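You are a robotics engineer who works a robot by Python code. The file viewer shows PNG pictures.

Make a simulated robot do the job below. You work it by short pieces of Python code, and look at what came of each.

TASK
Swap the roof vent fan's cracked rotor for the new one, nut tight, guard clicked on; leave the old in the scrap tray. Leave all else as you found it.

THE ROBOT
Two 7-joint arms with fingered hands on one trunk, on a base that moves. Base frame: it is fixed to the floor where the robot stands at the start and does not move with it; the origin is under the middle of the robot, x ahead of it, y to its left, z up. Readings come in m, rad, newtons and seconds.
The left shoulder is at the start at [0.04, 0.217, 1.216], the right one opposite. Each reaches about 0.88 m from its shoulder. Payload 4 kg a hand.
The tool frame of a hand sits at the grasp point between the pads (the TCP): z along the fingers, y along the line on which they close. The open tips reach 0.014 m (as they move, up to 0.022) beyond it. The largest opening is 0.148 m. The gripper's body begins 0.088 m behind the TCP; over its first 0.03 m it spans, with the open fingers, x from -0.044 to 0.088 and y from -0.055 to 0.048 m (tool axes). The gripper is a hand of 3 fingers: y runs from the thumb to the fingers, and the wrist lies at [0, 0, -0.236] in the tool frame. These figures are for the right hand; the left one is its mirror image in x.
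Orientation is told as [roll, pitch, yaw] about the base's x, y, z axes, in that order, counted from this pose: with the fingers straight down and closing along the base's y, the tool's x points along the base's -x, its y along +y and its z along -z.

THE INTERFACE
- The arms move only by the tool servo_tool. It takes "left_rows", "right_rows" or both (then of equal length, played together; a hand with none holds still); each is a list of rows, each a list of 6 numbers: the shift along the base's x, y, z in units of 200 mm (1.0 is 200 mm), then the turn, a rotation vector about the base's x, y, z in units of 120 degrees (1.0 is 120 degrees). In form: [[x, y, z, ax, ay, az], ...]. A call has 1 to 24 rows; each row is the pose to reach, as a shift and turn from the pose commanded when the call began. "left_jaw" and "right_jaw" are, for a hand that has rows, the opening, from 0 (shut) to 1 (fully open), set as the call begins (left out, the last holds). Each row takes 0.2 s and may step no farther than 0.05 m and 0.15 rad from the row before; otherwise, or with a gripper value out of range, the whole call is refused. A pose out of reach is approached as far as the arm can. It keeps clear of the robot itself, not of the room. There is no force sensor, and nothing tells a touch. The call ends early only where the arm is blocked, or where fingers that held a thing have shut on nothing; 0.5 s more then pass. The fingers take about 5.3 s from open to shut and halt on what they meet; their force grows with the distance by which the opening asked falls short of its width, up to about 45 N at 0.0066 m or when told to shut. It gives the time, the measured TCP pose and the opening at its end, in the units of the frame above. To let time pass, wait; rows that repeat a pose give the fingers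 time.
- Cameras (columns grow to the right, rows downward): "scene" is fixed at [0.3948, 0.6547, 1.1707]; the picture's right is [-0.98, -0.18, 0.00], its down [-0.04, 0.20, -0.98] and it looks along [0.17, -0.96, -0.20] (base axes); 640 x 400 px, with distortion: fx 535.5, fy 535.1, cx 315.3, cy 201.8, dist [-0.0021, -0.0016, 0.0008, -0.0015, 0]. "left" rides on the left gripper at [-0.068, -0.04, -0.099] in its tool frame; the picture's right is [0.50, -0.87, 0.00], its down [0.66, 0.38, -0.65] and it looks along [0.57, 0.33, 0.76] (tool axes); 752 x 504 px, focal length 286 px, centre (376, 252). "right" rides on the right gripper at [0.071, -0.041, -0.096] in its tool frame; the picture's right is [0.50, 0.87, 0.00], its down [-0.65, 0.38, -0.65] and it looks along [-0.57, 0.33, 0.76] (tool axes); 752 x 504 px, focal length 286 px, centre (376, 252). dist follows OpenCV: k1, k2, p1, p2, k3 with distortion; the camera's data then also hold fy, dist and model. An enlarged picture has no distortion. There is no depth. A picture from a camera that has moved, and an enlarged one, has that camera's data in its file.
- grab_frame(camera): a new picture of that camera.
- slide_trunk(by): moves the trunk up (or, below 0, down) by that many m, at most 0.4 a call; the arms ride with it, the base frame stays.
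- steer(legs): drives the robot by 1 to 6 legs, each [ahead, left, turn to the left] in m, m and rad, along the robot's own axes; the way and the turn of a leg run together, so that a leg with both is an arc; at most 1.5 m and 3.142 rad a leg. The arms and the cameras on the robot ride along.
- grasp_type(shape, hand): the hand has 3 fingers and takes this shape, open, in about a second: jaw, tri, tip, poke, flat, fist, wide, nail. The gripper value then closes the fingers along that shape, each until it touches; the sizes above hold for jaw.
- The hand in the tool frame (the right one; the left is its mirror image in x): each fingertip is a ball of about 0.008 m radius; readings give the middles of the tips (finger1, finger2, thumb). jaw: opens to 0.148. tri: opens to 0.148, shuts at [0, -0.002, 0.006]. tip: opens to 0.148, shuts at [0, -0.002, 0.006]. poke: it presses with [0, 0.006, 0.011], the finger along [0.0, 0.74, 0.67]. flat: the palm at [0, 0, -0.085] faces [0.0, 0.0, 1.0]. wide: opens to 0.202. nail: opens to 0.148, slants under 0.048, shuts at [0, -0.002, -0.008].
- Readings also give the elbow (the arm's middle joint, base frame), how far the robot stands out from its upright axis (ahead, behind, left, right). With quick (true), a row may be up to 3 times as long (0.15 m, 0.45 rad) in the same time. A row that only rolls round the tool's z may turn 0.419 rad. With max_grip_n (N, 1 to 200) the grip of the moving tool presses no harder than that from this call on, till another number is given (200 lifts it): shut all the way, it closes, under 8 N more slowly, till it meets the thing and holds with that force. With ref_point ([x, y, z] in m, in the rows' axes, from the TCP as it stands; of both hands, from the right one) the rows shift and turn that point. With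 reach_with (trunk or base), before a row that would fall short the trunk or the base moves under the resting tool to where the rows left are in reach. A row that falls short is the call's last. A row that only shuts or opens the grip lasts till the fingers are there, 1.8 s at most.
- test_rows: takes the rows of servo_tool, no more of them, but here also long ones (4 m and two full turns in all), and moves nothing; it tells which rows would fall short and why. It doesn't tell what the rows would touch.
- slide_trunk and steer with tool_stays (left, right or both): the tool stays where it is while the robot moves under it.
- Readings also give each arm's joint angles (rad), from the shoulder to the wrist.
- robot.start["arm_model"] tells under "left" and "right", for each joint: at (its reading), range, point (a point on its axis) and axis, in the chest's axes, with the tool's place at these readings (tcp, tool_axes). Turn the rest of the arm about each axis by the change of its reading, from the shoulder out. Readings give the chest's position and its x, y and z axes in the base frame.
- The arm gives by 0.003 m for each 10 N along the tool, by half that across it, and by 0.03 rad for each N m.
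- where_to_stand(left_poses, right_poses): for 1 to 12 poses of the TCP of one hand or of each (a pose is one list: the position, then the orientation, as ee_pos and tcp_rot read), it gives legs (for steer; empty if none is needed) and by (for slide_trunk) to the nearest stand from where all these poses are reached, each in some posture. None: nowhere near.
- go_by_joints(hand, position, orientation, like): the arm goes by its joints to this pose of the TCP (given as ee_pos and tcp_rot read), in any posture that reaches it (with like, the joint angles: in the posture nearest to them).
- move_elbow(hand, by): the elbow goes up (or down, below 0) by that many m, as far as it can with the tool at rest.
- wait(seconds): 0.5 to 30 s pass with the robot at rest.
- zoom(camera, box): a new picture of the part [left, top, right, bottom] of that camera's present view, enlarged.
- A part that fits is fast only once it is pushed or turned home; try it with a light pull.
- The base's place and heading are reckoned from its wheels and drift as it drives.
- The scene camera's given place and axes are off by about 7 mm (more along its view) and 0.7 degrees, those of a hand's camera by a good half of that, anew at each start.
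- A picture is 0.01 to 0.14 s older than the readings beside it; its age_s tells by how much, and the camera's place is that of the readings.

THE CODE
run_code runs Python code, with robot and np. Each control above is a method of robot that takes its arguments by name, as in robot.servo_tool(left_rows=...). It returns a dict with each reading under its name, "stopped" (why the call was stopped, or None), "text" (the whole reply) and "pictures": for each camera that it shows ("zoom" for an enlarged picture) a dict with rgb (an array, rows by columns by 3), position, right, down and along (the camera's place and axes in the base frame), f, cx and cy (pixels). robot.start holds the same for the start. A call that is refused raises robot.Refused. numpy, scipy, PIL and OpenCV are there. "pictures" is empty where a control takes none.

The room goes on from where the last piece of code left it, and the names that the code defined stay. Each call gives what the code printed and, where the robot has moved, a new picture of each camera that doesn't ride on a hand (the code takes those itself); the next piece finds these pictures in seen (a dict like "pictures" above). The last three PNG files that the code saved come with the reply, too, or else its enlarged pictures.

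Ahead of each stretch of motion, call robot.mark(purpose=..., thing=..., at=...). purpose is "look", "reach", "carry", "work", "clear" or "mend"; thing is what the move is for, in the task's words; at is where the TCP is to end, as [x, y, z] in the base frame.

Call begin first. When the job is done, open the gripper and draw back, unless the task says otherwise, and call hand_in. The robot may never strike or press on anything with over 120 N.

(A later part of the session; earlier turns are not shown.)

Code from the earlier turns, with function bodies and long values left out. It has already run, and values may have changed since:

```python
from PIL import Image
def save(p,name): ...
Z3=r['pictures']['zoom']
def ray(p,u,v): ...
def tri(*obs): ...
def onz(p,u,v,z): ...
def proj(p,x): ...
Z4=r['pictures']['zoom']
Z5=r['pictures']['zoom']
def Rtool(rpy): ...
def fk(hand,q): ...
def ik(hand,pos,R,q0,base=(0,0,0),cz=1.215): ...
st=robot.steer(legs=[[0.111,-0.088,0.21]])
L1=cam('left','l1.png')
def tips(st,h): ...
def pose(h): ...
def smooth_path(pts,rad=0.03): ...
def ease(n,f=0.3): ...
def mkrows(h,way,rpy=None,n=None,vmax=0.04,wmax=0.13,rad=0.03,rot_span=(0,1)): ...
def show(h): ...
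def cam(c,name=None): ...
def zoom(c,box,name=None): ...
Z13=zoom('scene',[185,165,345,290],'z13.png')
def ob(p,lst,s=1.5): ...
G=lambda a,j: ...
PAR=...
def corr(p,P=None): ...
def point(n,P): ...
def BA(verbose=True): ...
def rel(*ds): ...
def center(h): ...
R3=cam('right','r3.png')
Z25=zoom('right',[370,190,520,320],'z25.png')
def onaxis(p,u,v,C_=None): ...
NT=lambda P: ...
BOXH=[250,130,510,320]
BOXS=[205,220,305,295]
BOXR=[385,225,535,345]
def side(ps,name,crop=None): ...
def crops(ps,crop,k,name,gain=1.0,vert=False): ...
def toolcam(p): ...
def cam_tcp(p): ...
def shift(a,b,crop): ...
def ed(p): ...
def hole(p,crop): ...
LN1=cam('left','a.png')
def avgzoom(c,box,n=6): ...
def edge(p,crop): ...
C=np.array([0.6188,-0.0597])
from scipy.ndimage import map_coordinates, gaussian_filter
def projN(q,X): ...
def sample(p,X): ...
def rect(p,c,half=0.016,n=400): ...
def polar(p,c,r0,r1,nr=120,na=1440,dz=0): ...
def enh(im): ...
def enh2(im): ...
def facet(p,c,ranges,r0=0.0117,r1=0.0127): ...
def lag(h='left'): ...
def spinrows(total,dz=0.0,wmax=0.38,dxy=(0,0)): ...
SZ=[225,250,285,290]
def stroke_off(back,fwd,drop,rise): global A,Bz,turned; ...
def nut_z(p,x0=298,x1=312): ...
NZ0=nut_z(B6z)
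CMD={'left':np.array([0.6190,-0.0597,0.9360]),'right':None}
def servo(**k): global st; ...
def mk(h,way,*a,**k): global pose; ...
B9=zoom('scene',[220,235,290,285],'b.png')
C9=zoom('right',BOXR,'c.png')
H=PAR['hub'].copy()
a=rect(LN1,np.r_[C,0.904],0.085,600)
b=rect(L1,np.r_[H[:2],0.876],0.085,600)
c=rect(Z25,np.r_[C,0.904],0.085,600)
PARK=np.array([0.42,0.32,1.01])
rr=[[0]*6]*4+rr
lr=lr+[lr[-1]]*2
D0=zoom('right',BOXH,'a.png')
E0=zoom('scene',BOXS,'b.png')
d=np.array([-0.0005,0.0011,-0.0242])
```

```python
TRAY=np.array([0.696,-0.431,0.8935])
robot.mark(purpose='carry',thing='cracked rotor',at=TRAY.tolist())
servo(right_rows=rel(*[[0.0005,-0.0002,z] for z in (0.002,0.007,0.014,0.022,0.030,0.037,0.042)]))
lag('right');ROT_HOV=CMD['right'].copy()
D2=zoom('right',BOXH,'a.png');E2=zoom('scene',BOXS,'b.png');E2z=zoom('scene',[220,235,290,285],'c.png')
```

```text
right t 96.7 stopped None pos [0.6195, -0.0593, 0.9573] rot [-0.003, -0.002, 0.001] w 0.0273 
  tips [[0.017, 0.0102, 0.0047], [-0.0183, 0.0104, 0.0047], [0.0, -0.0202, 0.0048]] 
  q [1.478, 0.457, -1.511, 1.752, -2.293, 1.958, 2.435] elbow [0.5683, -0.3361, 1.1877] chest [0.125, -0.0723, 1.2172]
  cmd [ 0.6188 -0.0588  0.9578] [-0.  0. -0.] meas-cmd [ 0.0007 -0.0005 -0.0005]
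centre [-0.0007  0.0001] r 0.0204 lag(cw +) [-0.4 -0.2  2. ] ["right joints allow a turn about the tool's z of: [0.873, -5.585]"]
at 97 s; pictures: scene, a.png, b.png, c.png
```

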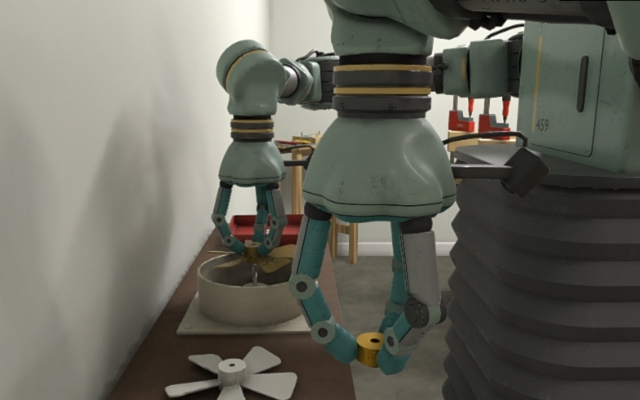

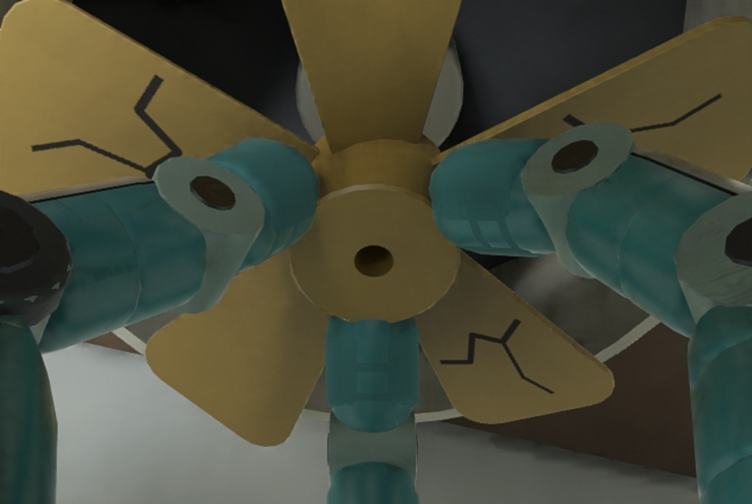

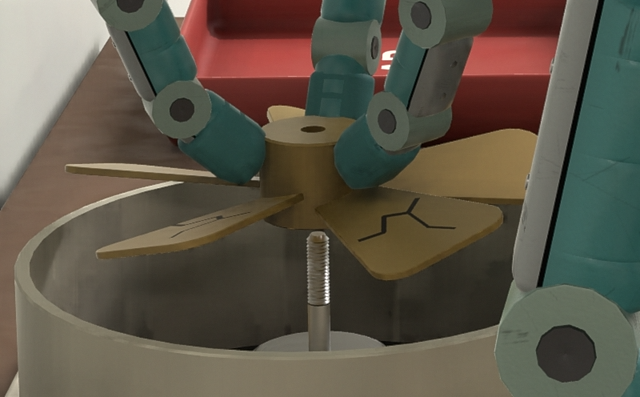

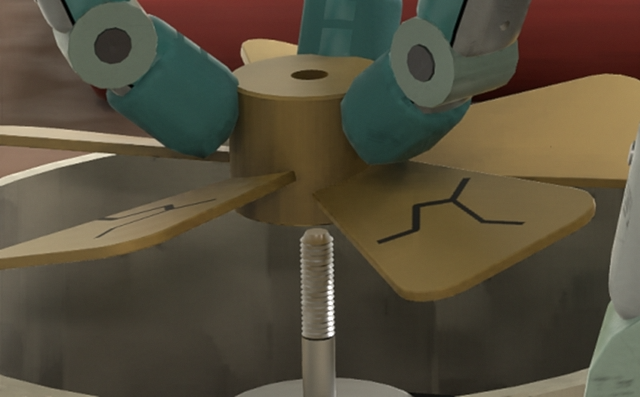

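```python
TRAY=np.array([0.696,-0.431,0.891])
robot.mark(purpose='carry',thing='cracked rotor',at=TRAY.tolist())
rr=mk('right',[np.r_[CMD['right'][:2],0.985],np.r_[TRAY[:2],0.975],TRAY],n=20,rad=[0.02,0.04])
print(robot.test_rows(right_rows=rr)['text'])
servo(right_rows=rr)
D3=cam('right','a.png');E3=zoom('scene',[215,190,325,260],'b.png');E3s=zoom('scene',[220,250,290,300],'c.png')
```

```text
every row is in reach
right fingertips at the last pose, as now bent (base frame): [[0.679, -0.422, 0.886], [0.714, -0.422, 0.886], [0.696, -0.452, 0.886]]
right t 102.0 stopped None pos [0.6971, -0.4333, 0.8909] rot [-0.001, -0.002, 0.0] w 0.0273 
  tips [[0.017, 0.0102, 0.0047], [-0.0183, 0.0104, 0.0047], [0.0, -0.0202, 0.0048]] 
  q [1.384, 1.136, -1.592, 1.477, -2.126, 1.641, 1.637] elbow [0.4462, -0.5534, 1.1837] chest [0.1254, -0.0738, 1.2194]
  cmd [ 0.696 -0.431  0.891] [-0.  0. -0.] meas-cmd [ 0.0011 -0.0023 -0.0001]
at 102 s; pictures: scene, a.png, b.png, c.png
```

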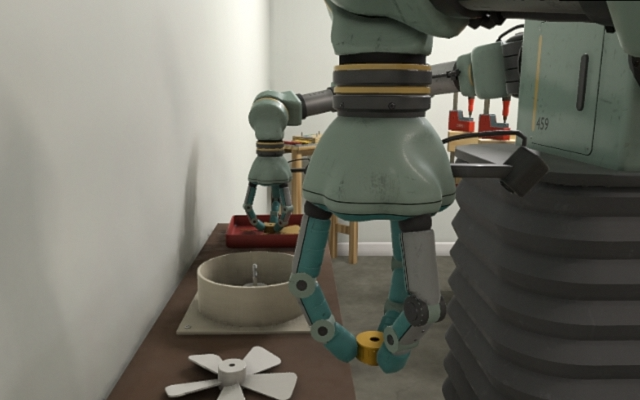

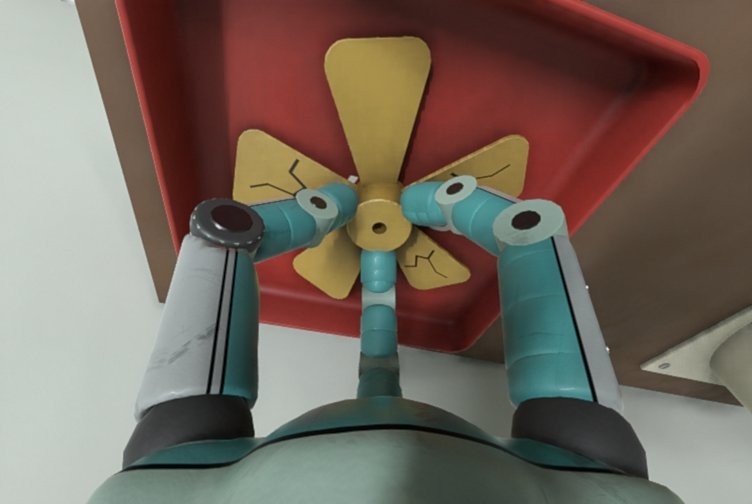

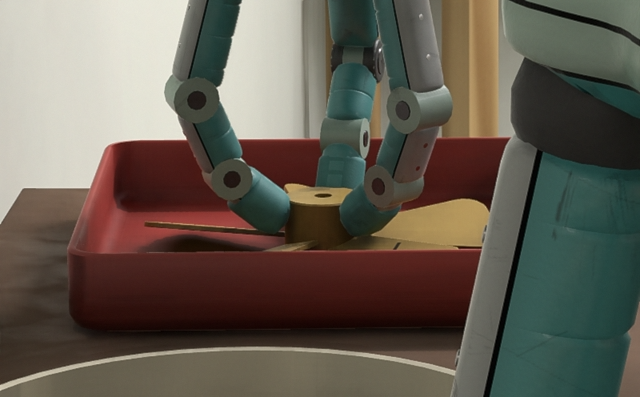

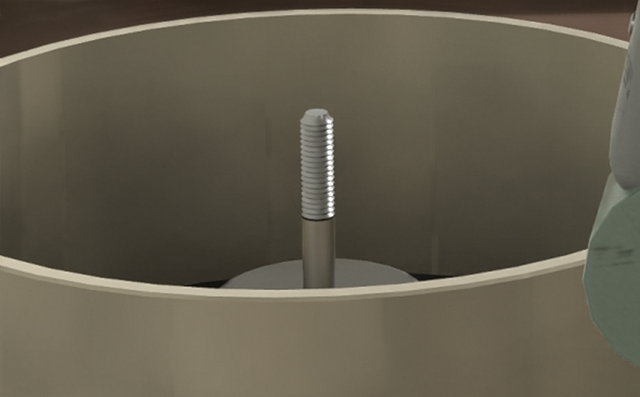

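```python
robot.mark(purpose='clear',thing='cracked rotor',at=TRAY.tolist())
servo(right_rows=rel([0,0,-0.001],[0,0,-0.001]),right_jaw=0.30)
D4=cam('right','c.png')
H=PAR['hub'].copy()
robot.mark(purpose='reach',thing='new rotor',at=[H[0],H[1],0.887])
rr=mk('right',[np.r_[TRAY[:2],0.98],np.r_[H[:2],0.98],np.r_[H[:2],0.911]],[0,0,-0.175],n=24,rad=0.045,rot_span=(0.1,0.9))
print(robot.test_rows(right_rows=rr)['text'])
servo(right_rows=rr)
D5=zoom('right',BOXH,'a.png');E5=zoom('scene',[160,300,310,400],'b.png')
```

```text
right t 103.1 stopped None pos [0.6963, -0.4323, 0.8882] rot [-0.001, -0.002, 0.001] w 0.0446 
  tips [[0.0242, 0.0135, 0.0045], [-0.0259, 0.0152, 0.0062], [-0.0003, -0.029, 0.0061]] 
  q [1.381, 1.136, -1.59, 1.473, -2.126, 1.637, 1.637] elbow [0.449, -0.5504, 1.1862] chest [0.1254, -0.0738, 1.2194]
  cmd [ 0.696 -0.431  0.89 ] [-0.  0. -0.] meas-cmd [ 0.0003 -0.0013 -0.0018]
every row is in reach
right fingertips at the last pose, as now bent (base frame): [[0.557, 0.171, 0.906], [0.608, 0.163, 0.905], [0.574, 0.124, 0.905]]
right t 109.4 stopped None pos [0.579, 0.1524, 0.9116] rot [-0.001, 0.003, -0.175] w 0.0453 
  tips [[0.0259, 0.0156, 0.0067], [-0.0259, 0.0152, 0.0062], [-0.0001, -0.0297, 0.0062]] 
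  q [1.398, -0.131, -1.532, 1.187, -2.365, 1.897, 2.665] elbow [0.5325, -0.1269, 1.1601] chest [0.125, -0.07, 1.218]
  cmd [0.5793 0.1544 0.911 ] [ 0.     0.    -0.175] meas-cmd [-0.0003 -0.002   0.0006]
at 109 s; pictures: scene, c.png, a.png, b.png
```

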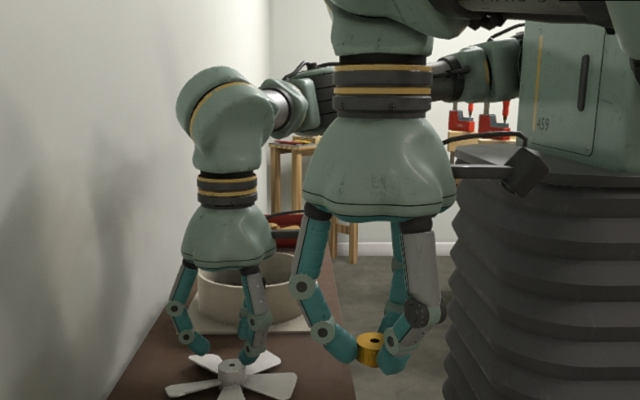

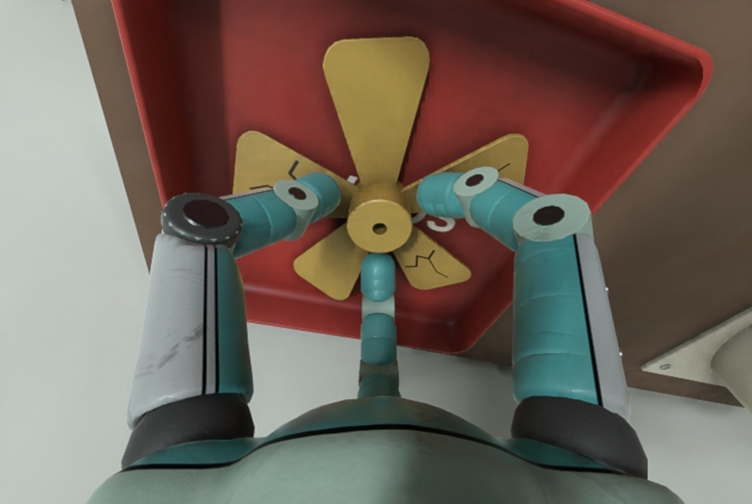

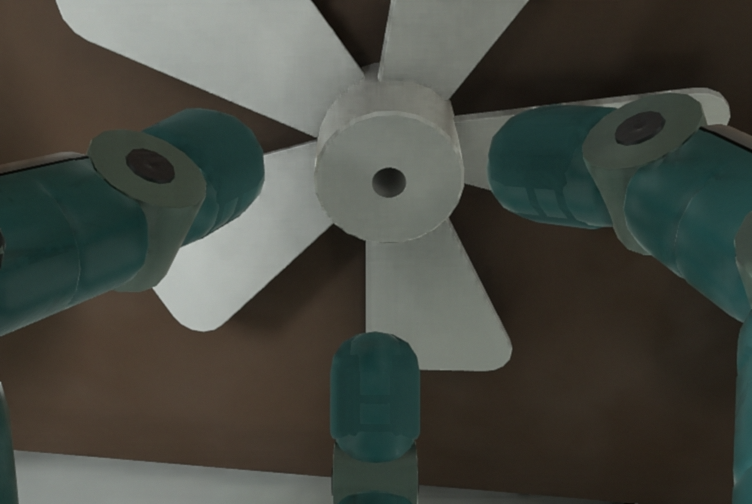

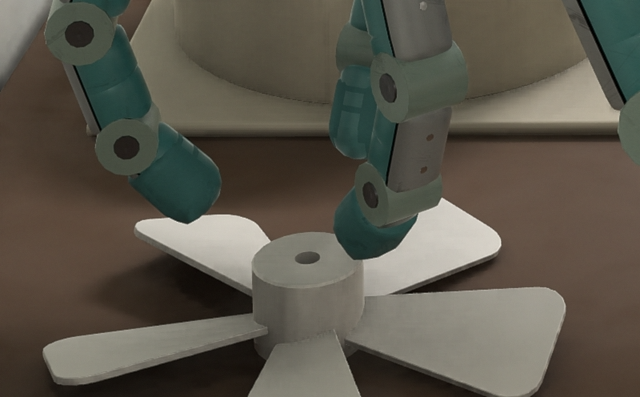

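```python
print('old hover',onz(toolcam(D0),379.5,187,0.0248),'old gripped',onz(toolcam(D2),373.5,261,0.0008))
x,e=tri((corr(D5),389,182),(corr(E5),307,257.5));ct=cam_tcp(D5);print(x,e,ct,x-ct[0])
x0,e=tri((corr(D0),379.5,187),(corr(E0),318.5,273));ct0=cam_tcp(D0);print(x0,e,ct0,x0-ct0[0])
x2,e=tri((corr(D2),373.5,261),(corr(E2z),309.5,75));ct2=cam_tcp(D2);print(x2,e,ct2,x2-ct2[0])
for z in (0.0245,0.0255,0.0265): print(z,onz(toolcam(D5),389,182,z),np.linalg.norm(onz(toolcam(D5),315,176,z)-onz(toolcam(D5),464,176,z)),np.linalg.norm(onz(toolcam(D0),304,182,z)-onz(toolcam(D0),455,182,z)))
print([proj(corr(E5),t) for t in tips(st,'right')],proj(corr(E5),H))
```

```text
old hover [-0.0003  0.0015  0.0248] old gripped [-0.001   0.0005  0.0008]
[0.5788 0.1545 0.8864] [0.0004, 0.0004] (array([0.5797, 0.1518, 0.9109]), array([-0.002 ,  0.0008, -0.1766])) [-0.0009  0.0027 -0.0244]
[ 0.6192 -0.0607  0.9152] [0.0001, 0.0001] (array([ 0.6194, -0.0619,  0.9392]), array([-0.0006, -0.0016, -0.0012])) [-0.0002  0.0012 -0.024 ]
[ 0.6198 -0.0606  0.9559] [0.0, 0.0] (array([ 0.619 , -0.061 ,  0.9563]), array([-0.0017, -0.0012,  0.0002])) [ 0.0008  0.0003 -0.0004]
0.0245 [0.0018 0.0024 0.0245] 0.028594256620037437 0.029151956005006467
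0.0255 [0.0013 0.0028 0.0255] 0.028816715423218307 0.02937875362137501
0.0265 [0.0008 0.0031 0.0265] 0.029039174226399185 0.02960555123774357
[array([367.8456, 234.0712]), array([192.9881, 197.9398]), array([360.8863, 142.452 ])] [306.8213 258.037 ]
at 109 s; pictures: none, as the robot has not moved
```

```python
d=np.array([-0.0014,0.0025,-0.0243])
servo(right_rows=rel(d*[.5,.5,.15],d*[1,1,.45],d*[1,1,.75],d*[1,1,.93],d))
servo(right_rows=rel(*[[0,0,0]]*4),right_jaw=0.135,max_grip_n=14)
lag('right');print(center('right'))
D6=zoom('right',BOXH,'a.png');E6=zoom('scene',[160,300,310,400],'b.png')
```

```text
right t 110.7 stopped None pos [0.5796, 0.1548, 0.8881] rot [-0.001, 0.001, -0.175] w 0.0453 
  tips [[0.0259, 0.0156, 0.0067], [-0.0259, 0.0152, 0.0062], [-0.0001, -0.0297, 0.0062]] 
  q [1.353, -0.145, -1.546, 1.155, -2.382, 1.857, 2.67] elbow [0.5311, -0.1251, 1.1431] chest [0.1249, -0.0698, 1.218]
  cmd [0.5779 0.1569 0.8867] [ 0.     0.    -0.175] meas-cmd [ 0.0017 -0.0021  0.0014]
right t 112.1 stopped None pos [0.5796, 0.1547, 0.8879] rot [-0.001, 0.003, -0.175] w 0.0281 
  tips [[0.0168, 0.0098, 0.0056], [-0.018, 0.01, 0.0052], [0.0001, -0.0189, 0.0053]] 
  q [1.353, -0.143, -1.546, 1.155, -2.382, 1.857, 2.67] elbow [0.5285, -0.1251, 1.1427] chest [0.1249, -0.0699, 1.218]
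  cmd [0.5779 0.1569 0.8867] [ 0.     0.    -0.175] meas-cmd [ 0.0017 -0.0022  0.0012]
centre [-0.0007  0.0007] r 0.0197 lag(cw +) [-2.6  1.9  2.2] ["right joints allow a turn about the tool's z of: [0.524, -5.76]"]
(array([-0.0007,  0.0007]), np.float64(0.01966104783944401), array([0.5804, 0.1553, 0.8825]))
at 112 s; pictures: scene, a.png, b.png
```

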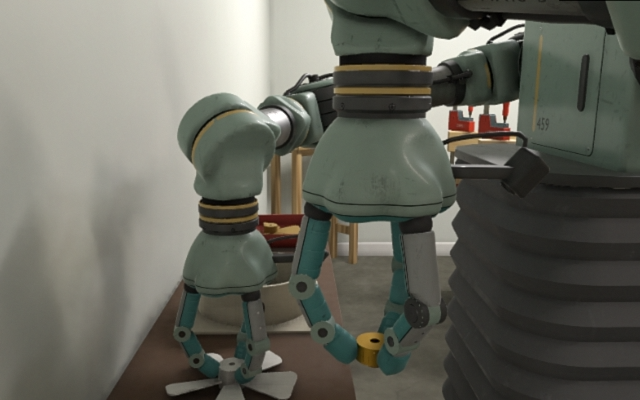

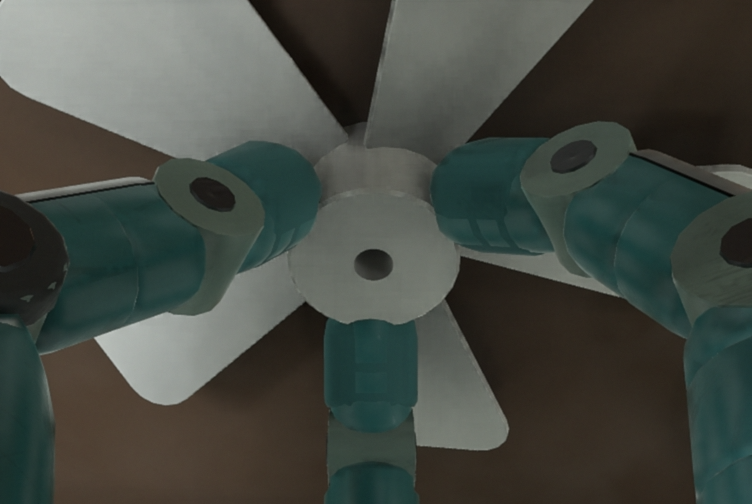

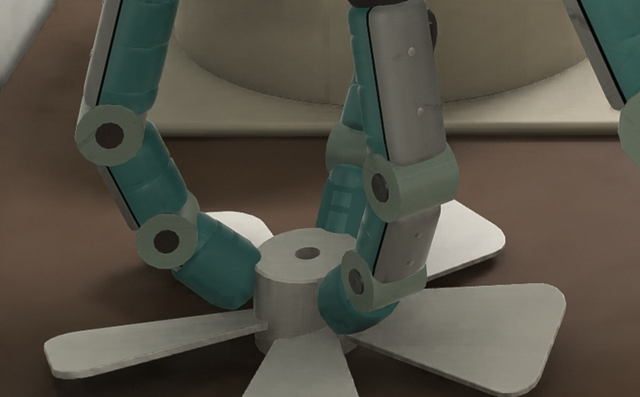

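```python
T=ROT_HOV+[-0.001,-0.0004,0]
robot.mark(purpose='carry',thing='new rotor',at=[T[0],T[1],0.916])
rr=mk('right',[np.r_[CMD['right'][:2],0.985],np.r_[T[:2],0.985],T],[0,0,0],n=18,rad=[0.04,0.02],rot_span=(0.2,0.9))
servo(right_rows=rr)
lag('right')
D7=zoom('right',BOXH,'a.png');E7=zoom('scene',BOXS,'b.png');E7z=zoom('scene',[220,235,290,285],'c.png');D7f=cam('right')
print(cam_tcp(D7))
```

```text
right t 116.4 stopped None pos [0.6192, -0.0625, 0.9599] rot [-0.004, -0.001, 0.001] w 0.0281 
  tips [[0.0168, 0.0098, 0.0056], [-0.018, 0.01, 0.0052], [0.0001, -0.0189, 0.0053]] 
  q [1.497, 0.459, -1.536, 1.752, -2.265, 1.932, 2.447] elbow [0.5659, -0.3376, 1.1939] chest [0.1253, -0.0723, 1.2177]
  cmd [ 0.6178 -0.0592  0.9578] [-0.  0.  0.] meas-cmd [ 0.0014 -0.0033  0.0021]
centre [-0.0007  0.0007] r 0.0197 lag(cw +) [-2.6  1.9  2.2] ["right joints allow a turn about the tool's z of: [0.873, -5.585]"]
(array([ 0.6207, -0.0627,  0.9588]), array([-0.0047, -0.001 , -0.0012]))
at 116 s; pictures: scene, a.png, b.png, c.png
```

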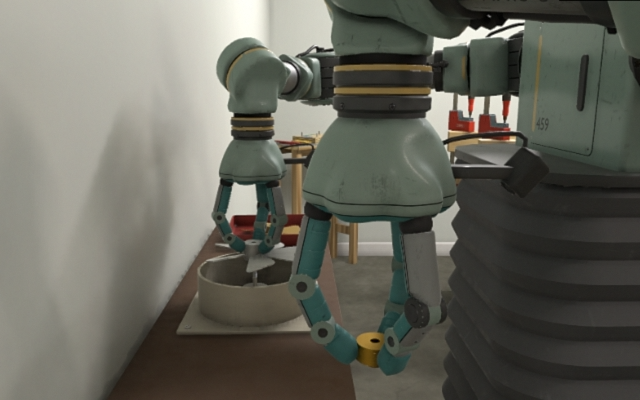

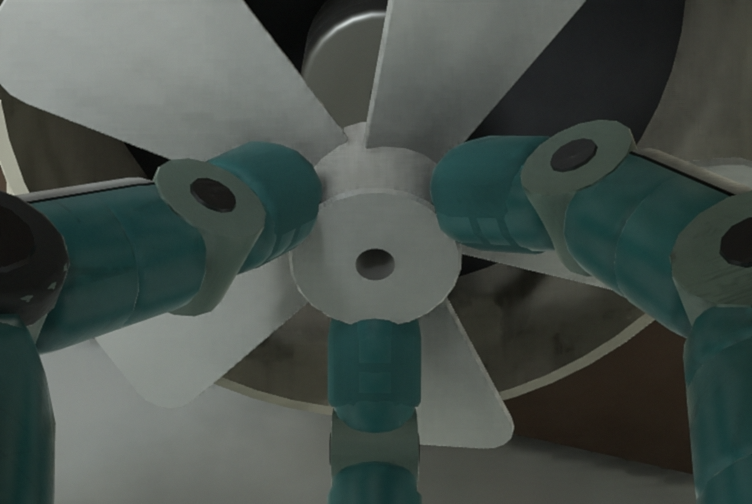

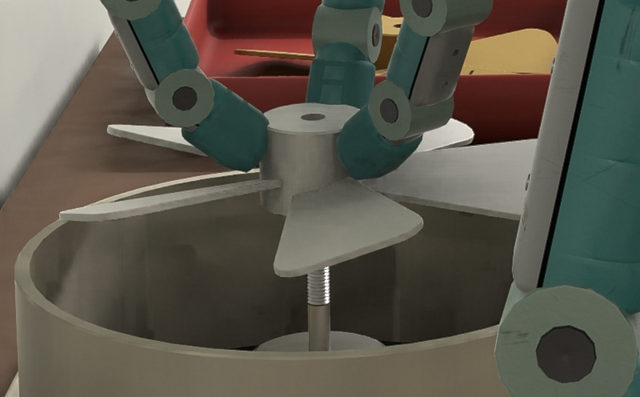

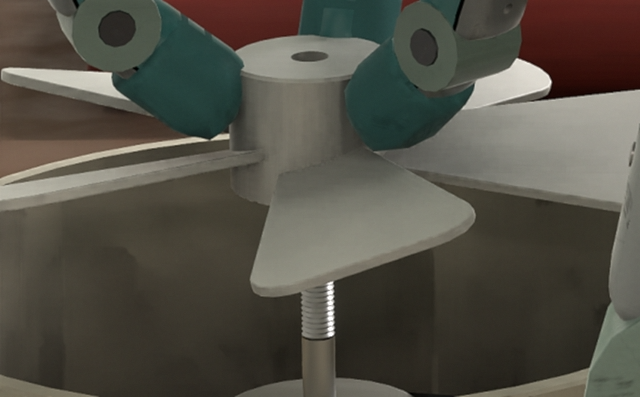

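```python
D7w=avgzoom('right',[165,0,590,300],3);save(D7w,'a.png')
hubx,e=tri((corr(D7),375.5,264),(corr(E7z),309.5,57));print('hub top',hubx,e)
Image.fromarray(np.clip(polar(D7w,np.r_[C,0.9226],0.070,0.092,220),0,255).astype(np.uint8)).save('b.png')
LP=zoom('left',[0,150,300,350],'c.png')
```

```text
hub top [ 0.6208 -0.0623  0.9591] [0.0006, 0.0006]
at 116 s; pictures: a.png, b.png, c.png
```

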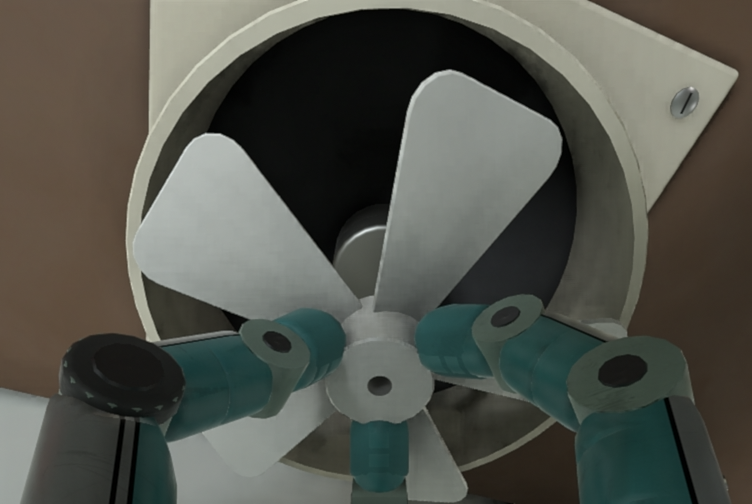

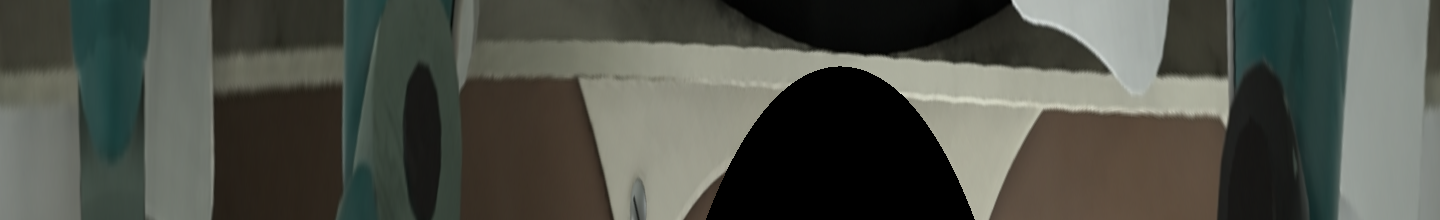

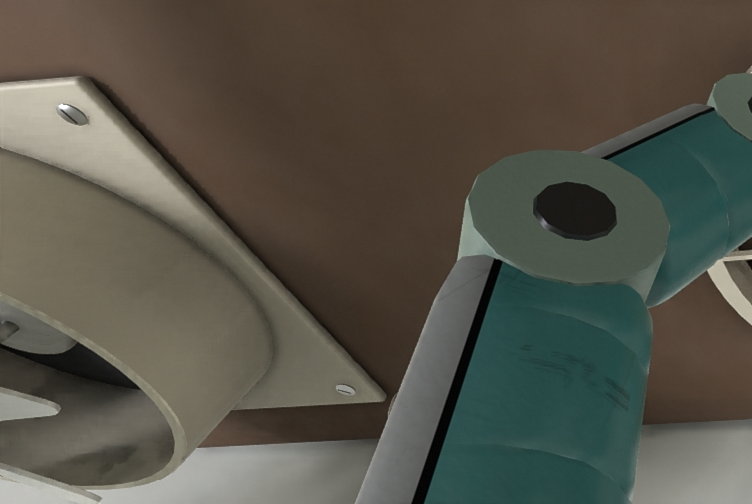

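```python
def rimfit(p,ranges,z=0.9226):
    P=polar(p,np.r_[C,z],0.070,0.092,221).sum(-1);g=gaussian_filter(P,(2,2),order=(1,0))
    i=np.concatenate([np.arange(a,b) for a,b in ranges]);r=0.070+(20+g[20:100,i].argmax(0))*1e-4;th=np.radians(i/4)
    A=np.c_[np.ones_like(th),np.cos(th),np.sin(th)];m=np.ones(len(r),bool)
    for _ in range(4):
        s=np.linalg.lstsq(A[m],r[m],rcond=None)[0];res=r-A@s;m=np.abs(res)<max(0.0002,2*res[m].std())
    return C+s[1:],s[0],res[m].std(),m.mean()
cc,r_,sd,fr=rimfit(D7w,[(0,70),(220,335),(480,740),(930,1100),(1170,1220)]);print(cc,r_,sd,fr)
def lateral(p,u,v,ref):
    q=corr(p);o,d=ray(q,u,v);w=np.array(ref[:2])-o[:2];L=np.linalg.norm(w);w/=L;n=np.array([-w[1],w[0]])
    x=o+d*L/(d[:2]@w);return n,(x[:2]-ref[:2])@n,x[2]
shaftS=onaxis(E3s,317,112.5)[:2];print('shaft by scene',shaftS,onaxis(E3s,318.5,280))
n1,a1,z1=lateral(D7,375.5,264,cc);n2,a2,z2=lateral(E7z,309.5,57,shaftS)
off=np.linalg.solve(np.array([n1,n2]),[a1,a2]);print(n1,a1,z1,n2,a2,z2,'hub-shaft',off)
# check of the method on the old rotor while it sat on the shaft
c0=rimfit(D0,[(20,90),(150,230)]);print(c0)
```

```text
[ 0.6202 -0.061 ] 0.07588868089022636 6.792123703891477e-05 0.9924812030075187
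shaft by scene [ 0.6188 -0.0597] [ 0.6191 -0.0596  0.8947]
[-0.5279  0.8493] -0.001597503530080315 0.9597896285955886 [0.9546 0.2978] 0.0007026234830887462 0.9596039513538287 hub-shaft [ 0.0011 -0.0012]
(array([ 0.6195, -0.0607]), np.float64(0.07504928846373767), np.float64(6.226819473280422e-05), np.float64(0.96))
at 116 s; pictures: none, as the robot has not moved
```

```python
dx,dy=-0.0012,0.0013
servo(right_rows=rel([dx*.7,dy*.7,-0.0015],[dx,dy,-0.004],[dx,dy,-0.007],[dx,dy,-0.010],[dx,dy,-0.013],[dx,dy,-0.016]))
lag('right')
D8=zoom('right',BOXH,'a.png');E8=zoom('scene',BOXS,'b.png');E8z=zoom('scene',[220,235,290,285],'c.png')
```

```text
right t 117.9 stopped None pos [0.6171, -0.0605, 0.9432] rot [-0.004, -0.001, 0.001] w 0.0281 
  tips [[0.0168, 0.0098, 0.0056], [-0.018, 0.01, 0.0052], [0.0001, -0.0189, 0.0053]] 
  q [1.468, 0.456, -1.543, 1.752, -2.286, 1.911, 2.461] elbow [0.5667, -0.3339, 1.1835] chest [0.1254, -0.0723, 1.2177]
  cmd [ 0.6166 -0.0579  0.9418] [-0.  0.  0.] meas-cmd [ 0.0005 -0.0026  0.0014]
centre [-0.0007  0.0007] r 0.0197 lag(cw +) [-2.6  1.9  2.2] ["right joints allow a turn about the tool's z of: [0.873, -5.585]"]
at 118 s; pictures: scene, a.png, b.png, c.png
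```

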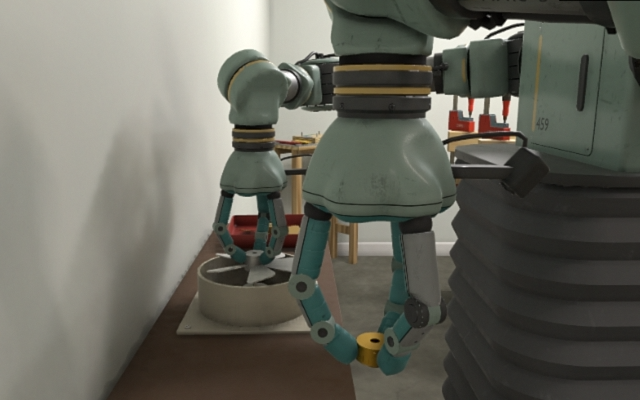

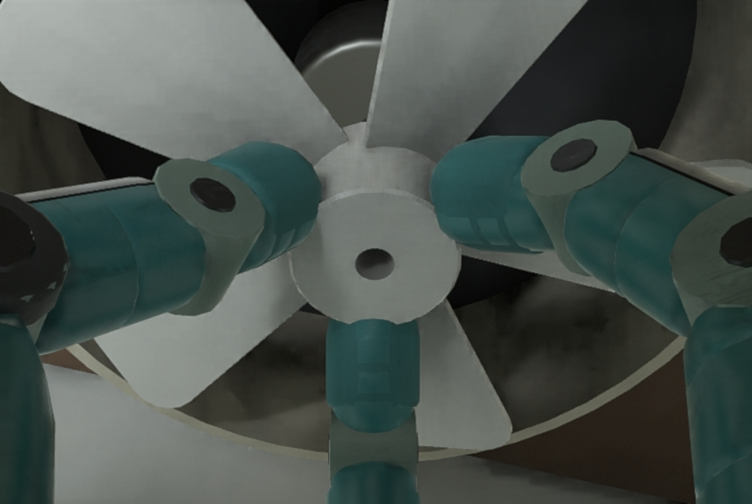

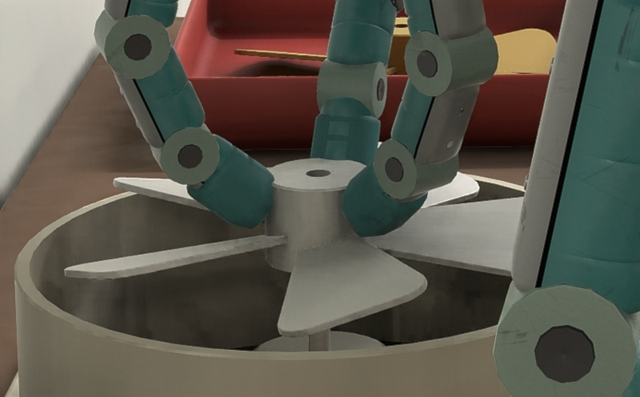

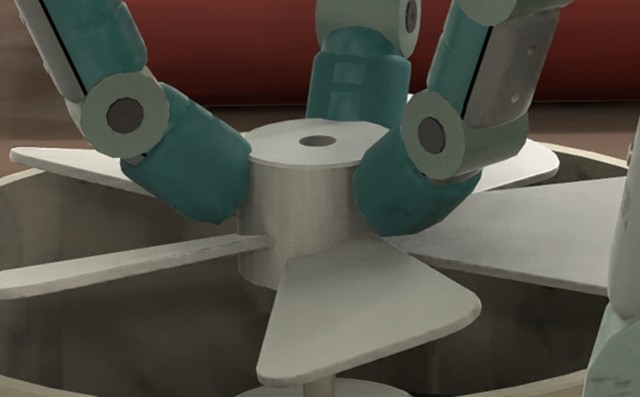

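```python
print(onaxis(E8z,317.5,141.5))
robot.mark(purpose='work',thing='new rotor',at=[C[0],C[1],0.915])
servo(right_rows=rel(*[[0.0003,0,-z] for z in (0.003,0.009,0.016,0.022,0.026,0.0285,0.030)]))
lag('right')
D9=zoom('right',BOXH,'a.png');E9=zoom('scene',BOXS,'b.png');E9z=zoom('scene',[220,235,290,285]);crops([B9,E9z],[200,200,440,397],3,'c.png')
```

```text
[ 0.6184 -0.0598  0.9437]
right t 119.7 stopped None pos [0.6163, -0.0591, 0.9154] rot [-0.004, -0.002, 0.001] w 0.0278 
  tips [[0.0168, 0.0098, 0.0056], [-0.018, 0.01, 0.0052], [0.0001, -0.0189, 0.0053]] 
  q [1.414, 0.45, -1.557, 1.737, -2.32, 1.868, 2.473] elbow [0.5621, -0.3372, 1.1685] chest [0.1244, -0.0713, 1.2194]
  cmd [ 0.6169 -0.0579  0.9118] [-0.  0.  0.] meas-cmd [-0.0006 -0.0012  0.0036]
centre [-0.0007  0.0007] r 0.0197 lag(cw +) [-2.6  1.9  2.2] ["right joints allow a turn about the tool's z of: [0.873, -5.585]"]
at 120 s; pictures: scene, a.png, b.png, c.png
```

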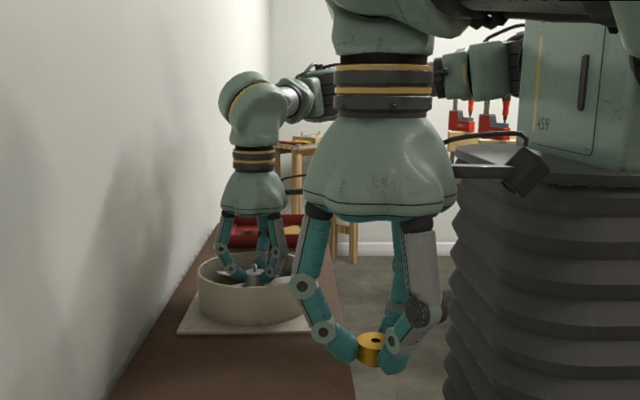

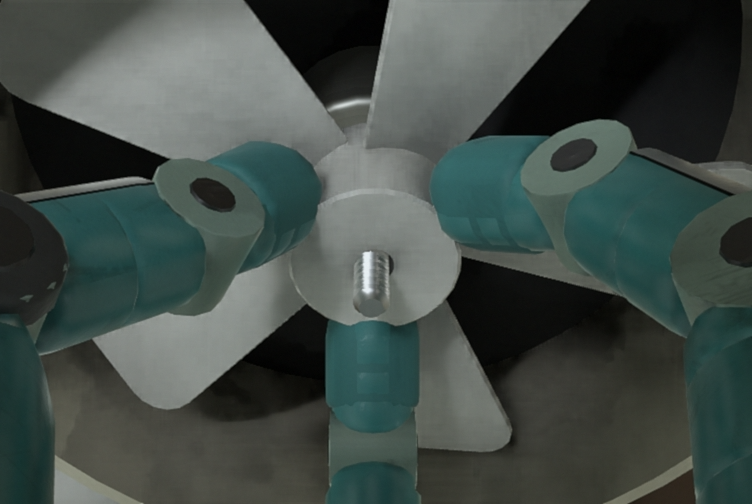

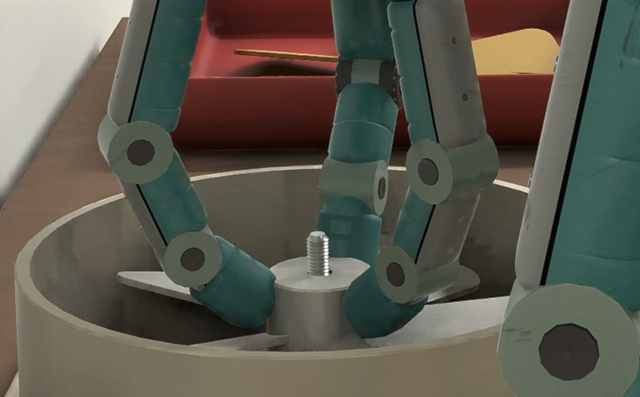

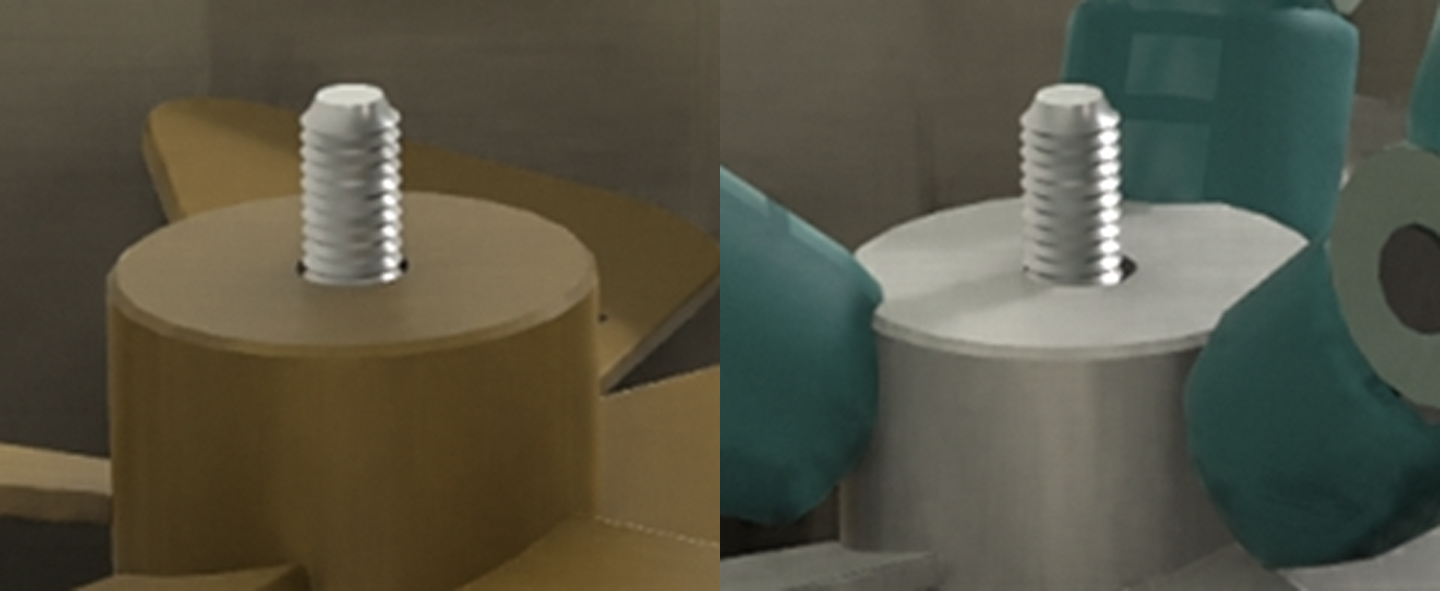

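```python
RP=np.array([0.546,-0.262,1.06])
robot.mark(purpose='clear',thing='new rotor',at=RP.tolist())
servo(right_rows=rel([0.0005,-0.0003,0.001],[0.0005,-0.0003,0.002]),right_jaw=0.30)
T=np.array([0.619,-0.0597,0.951])
robot.mark(purpose='carry',thing='nut',at=[0.619,-0.0597,0.935])
rr=mk('right',[np.r_[CMD['right'][:2],0.985],RP],[0,0,0.21],n=13,rad=0.03,rot_span=(0.25,1))
lr=mk('left',[np.r_[T[:2],0.995],T],n=17,rad=0.025)
lr=[[0]*6]*3+lr;rr=rr+[rr[-1]]*7
print(robot.test_rows(left_rows=lr,right_rows=rr)['text'])
servo(left_rows=lr,right_rows=rr)
lag()
A11=zoom('left',BOXH,'a.png');B11=zoom('scene',[220,235,290,285],'b.png');C11=zoom('right',BOXR,'c.png');A11w=avgzoom('left',[150,0,610,330],3)
```

```text
right t 120.8 stopped None pos [0.6166, -0.0587, 0.9154] rot [-0.004, -0.001, 0.001] w 0.0457 
  tips [[0.0265, 0.0157, 0.0063], [-0.0242, 0.015, 0.0062], [0.0009, -0.0296, 0.0055]] 
  q [1.415, 0.45, -1.559, 1.735, -2.318, 1.869, 2.471] elbow [0.561, -0.3348, 1.1667] chest [0.1244, -0.072, 1.2181]
  cmd [ 0.6174 -0.0582  0.9138] [-0.  0.  0.] meas-cmd [-0.0008 -0.0005  0.0016]
every row is in reach
left fingertips at the last pose, as now bent (base frame): [[0.609, -0.074, 0.946], [0.634, -0.053, 0.946], [0.605, -0.044, 0.946]]
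right fingertips at the last pose, as now bent (base frame): [[0.517, -0.254, 1.054], [0.568, -0.243, 1.054], [0.552, -0.293, 1.054]]
left t 126.3 stopped None pos [0.6171, -0.0578, 0.9506] rot [-0.001, -0.004, -2.481] w 0.022 
  tips [[-0.0163, 0.0063, 0.0053], [0.0161, 0.0074, 0.005], [-0.0002, -0.0182, 0.0053]] 
  q [1.408, -0.023, -1.426, 1.372, -2.463, 2.072, 2.69] elbow [0.4752, 0.1833, 1.165] chest [0.1263, -0.0744, 1.2174]
  cmd [ 0.619  -0.0597  0.951 ] [ 0.     0.    -2.475] meas-cmd [-0.0019  0.0019 -0.0004]
right t 126.3 stopped None pos [0.5454, -0.2635, 1.0582] rot [-0.001, 0.0, 0.211] w 0.0439 
  tips [[0.0267, 0.0147, 0.0054], [-0.0259, 0.015, 0.006], [0.0009, -0.0296, 0.0055]] 
  q [1.738, 1.047, -1.489, 2.236, -2.08, 2.094, 2.063] elbow [0.4676, -0.5304, 1.2564] chest [0.1263, -0.0744, 1.2174]
  cmd [ 0.546 -0.262  1.06 ] [0.   0.   0.21] meas-cmd [-0.0006 -0.0015 -0.0018]
centre [ 0.0001 -0.0004] r 0.0178 lag(cw +) [ 7.7 -3.9 -1.1] ["left joints allow a turn about the tool's z of: [5.934, -0.524]", "right joints allow a turn about the tool's z of: [1.396, -5.061]"]
at 126 s; pictures: scene, a.png, b.png, c.png
```

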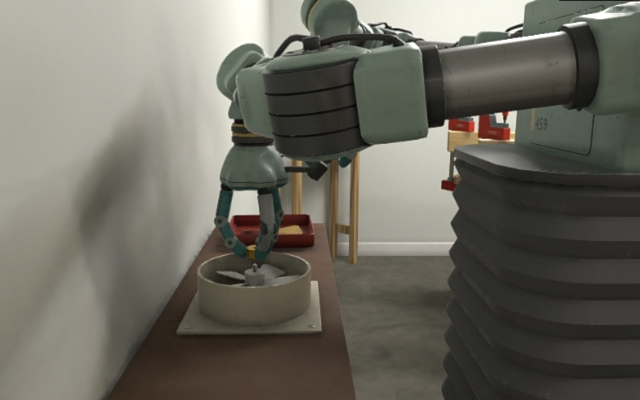

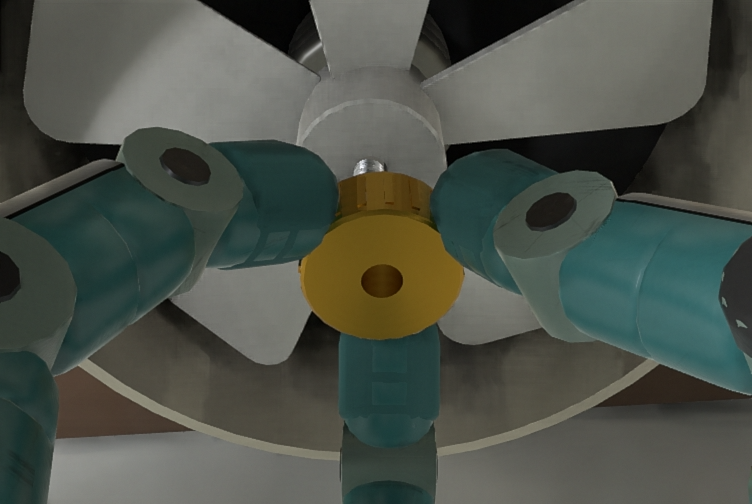

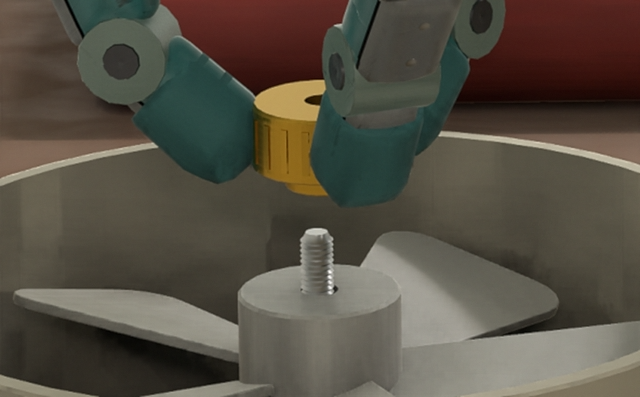

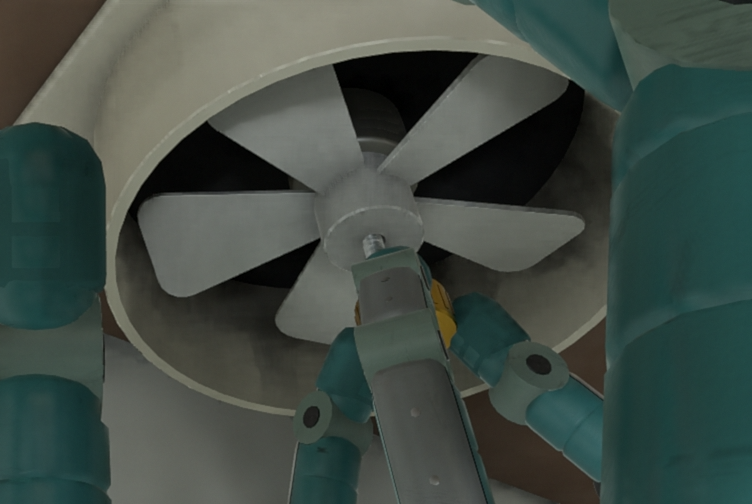

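```python
sb=onz(corr(A11),369.5,172,0.9156);print(sb)
try:
    cc,r_,sd,fr=rimfit(A11w,[(60,150),(420,640),(900,1080),(1330,1420)]);print(cc,r_,sd,fr)
except Exception as e: print(e)
n1,a1,z1=lateral(A11,382,281,sb);n2,a2,z2=lateral(B11,323,100,shaftS)
off=np.linalg.solve(np.array([n1,n2]),[a1,a2]);print(n1,a1,z1,n2,a2,z2,'nut-shaft',off, lateral(A11,382,281,cc))
crops([B11],[230,60,400,260],4,'a.png');crops([A11],[280,130,480,350],4,'b.png',1.5)
```

```text
[ 0.62   -0.059   0.9156]
[ 0.6194 -0.0592] 0.07654639495871068 0.00011067699384131822 0.9224137931034483
[-0.1547  0.988 ] 0.001581794769489202 0.9504184230306774 [0.9546 0.2978] -0.0015578400434418606 0.9514975737748499 nut-shaft [-0.002   0.0013] (array([-0.1535,  0.9881]), np.float64(0.001659208294191767), np.float64(0.9512211067432879))
at 126 s; pictures: a.png, b.png
```

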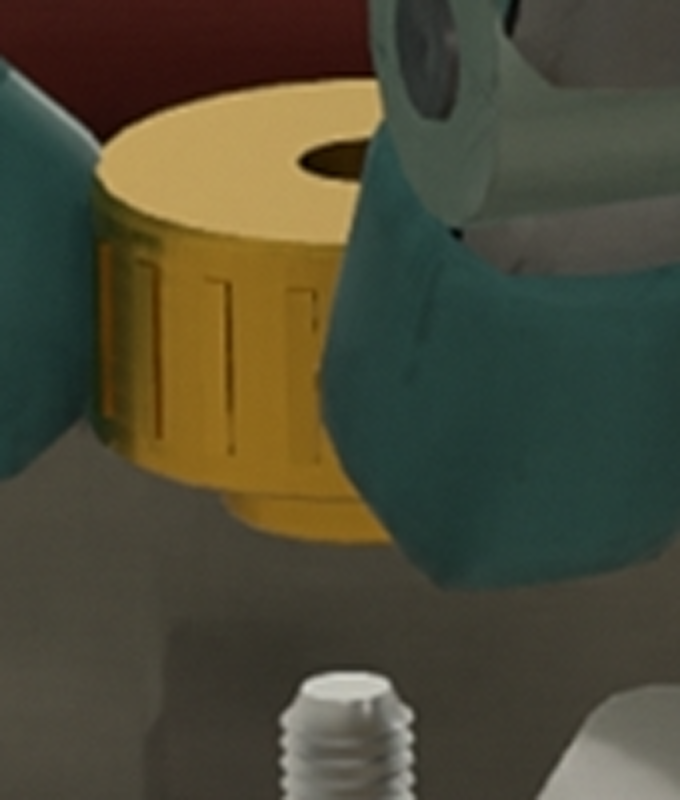

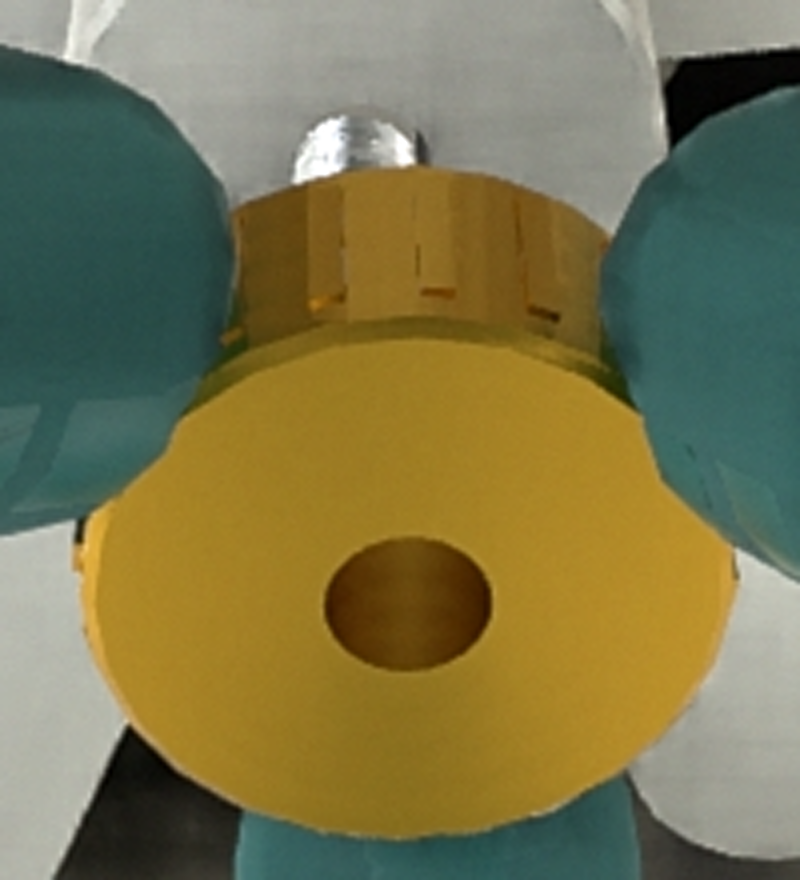

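```python
dx,dy=0.0018,-0.0013
servo(left_rows=rel([dx*.7,dy*.7,-0.0015],[dx,dy,-0.004],[dx,dy,-0.007],[dx,dy,-0.010],[dx,dy,-0.013],[dx,dy,-0.015],[dx,dy,-0.0165]))
lag()
A12=zoom('left',BOXH,'a.png');Bz=zoom('scene',SZ,'b.png');print('rise',(nut_z(Bz)-NZ0)*1000)
```

```text
left t 128.4 stopped None pos [0.6192, -0.0589, 0.9346] rot [-0.001, -0.002, -2.481] w 0.0217 
  tips [[-0.0158, 0.0065, 0.0051], [0.0176, 0.0069, 0.0053], [-0.0002, -0.0182, 0.0053]] 
  q [1.381, -0.028, -1.436, 1.358, -2.477, 2.046, 2.695] elbow [0.4736, 0.1823, 1.1552] chest [0.1266, -0.0746, 1.2174]
  cmd [ 0.6208 -0.061   0.9345] [ 0.     0.    -2.475] meas-cmd [-0.0016  0.0021  0.0001]
centre [ 0.001  -0.0002] r 0.0181 lag(cw +) [ 8.3 -6.9 -3.8] ["left joints allow a turn about the tool's z of: [5.934, -0.524]"]
rise 3.929999999999989
at 128 s; pictures: scene, a.png, b.png
```

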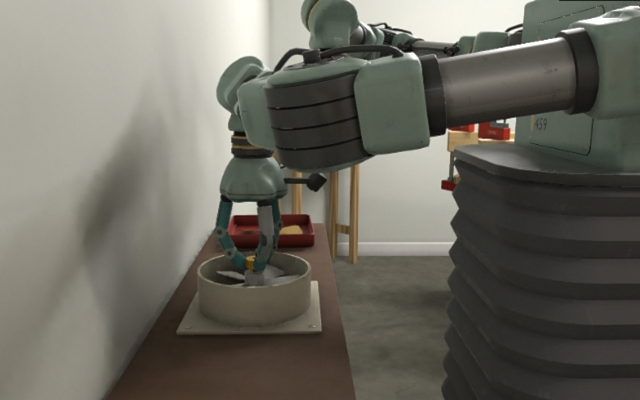

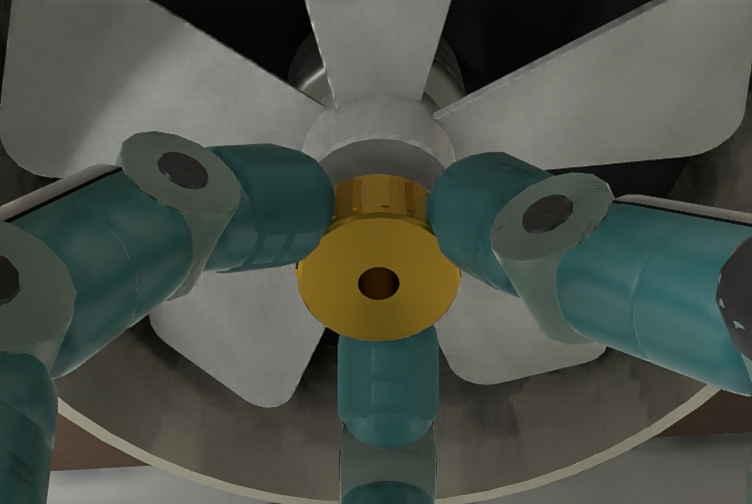

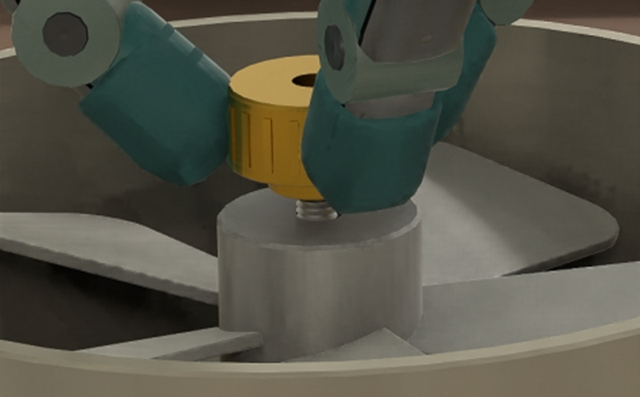

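```python
robot.mark(purpose='work',thing='nut',at=[0.619,-0.0597,0.930])
servo(left_rows=spinrows(-5.8,-0.0012,0.36,(-0.0004,0.0004)))
lag()
A=zoom('left',BOXH,'a.png');Bz=zoom('scene',SZ,'b.png');print('rise',(nut_z(Bz)-NZ0)*1000)
```

```text
left t 132.9 stopped None pos [0.6175, -0.0602, 0.9338] rot [-0.005, 0.001, -2.002] w 0.022 
  tips [[-0.0158, 0.0065, 0.0051], [0.0176, 0.0069, 0.0053], [-0.0002, -0.0182, 0.0053]] 
  q [1.73, -0.075, -1.969, 1.356, -1.731, 1.436, -2.841] elbow [0.476, 0.1665, 1.2653] chest [0.1264, -0.076, 1.217]
  cmd [ 0.6204 -0.0606  0.9333] [ 0.      0.     -1.9918] meas-cmd [-0.0029  0.0004  0.0005]
centre [ 0.001  -0.0002] r 0.0181 lag(cw +) [ 8.3 -6.9 -3.8] ["left joints allow a turn about the tool's z of: [0.0, -6.283]"]
rise 3.0200000000000227
at 133 s; pictures: scene, a.png, b.png
```

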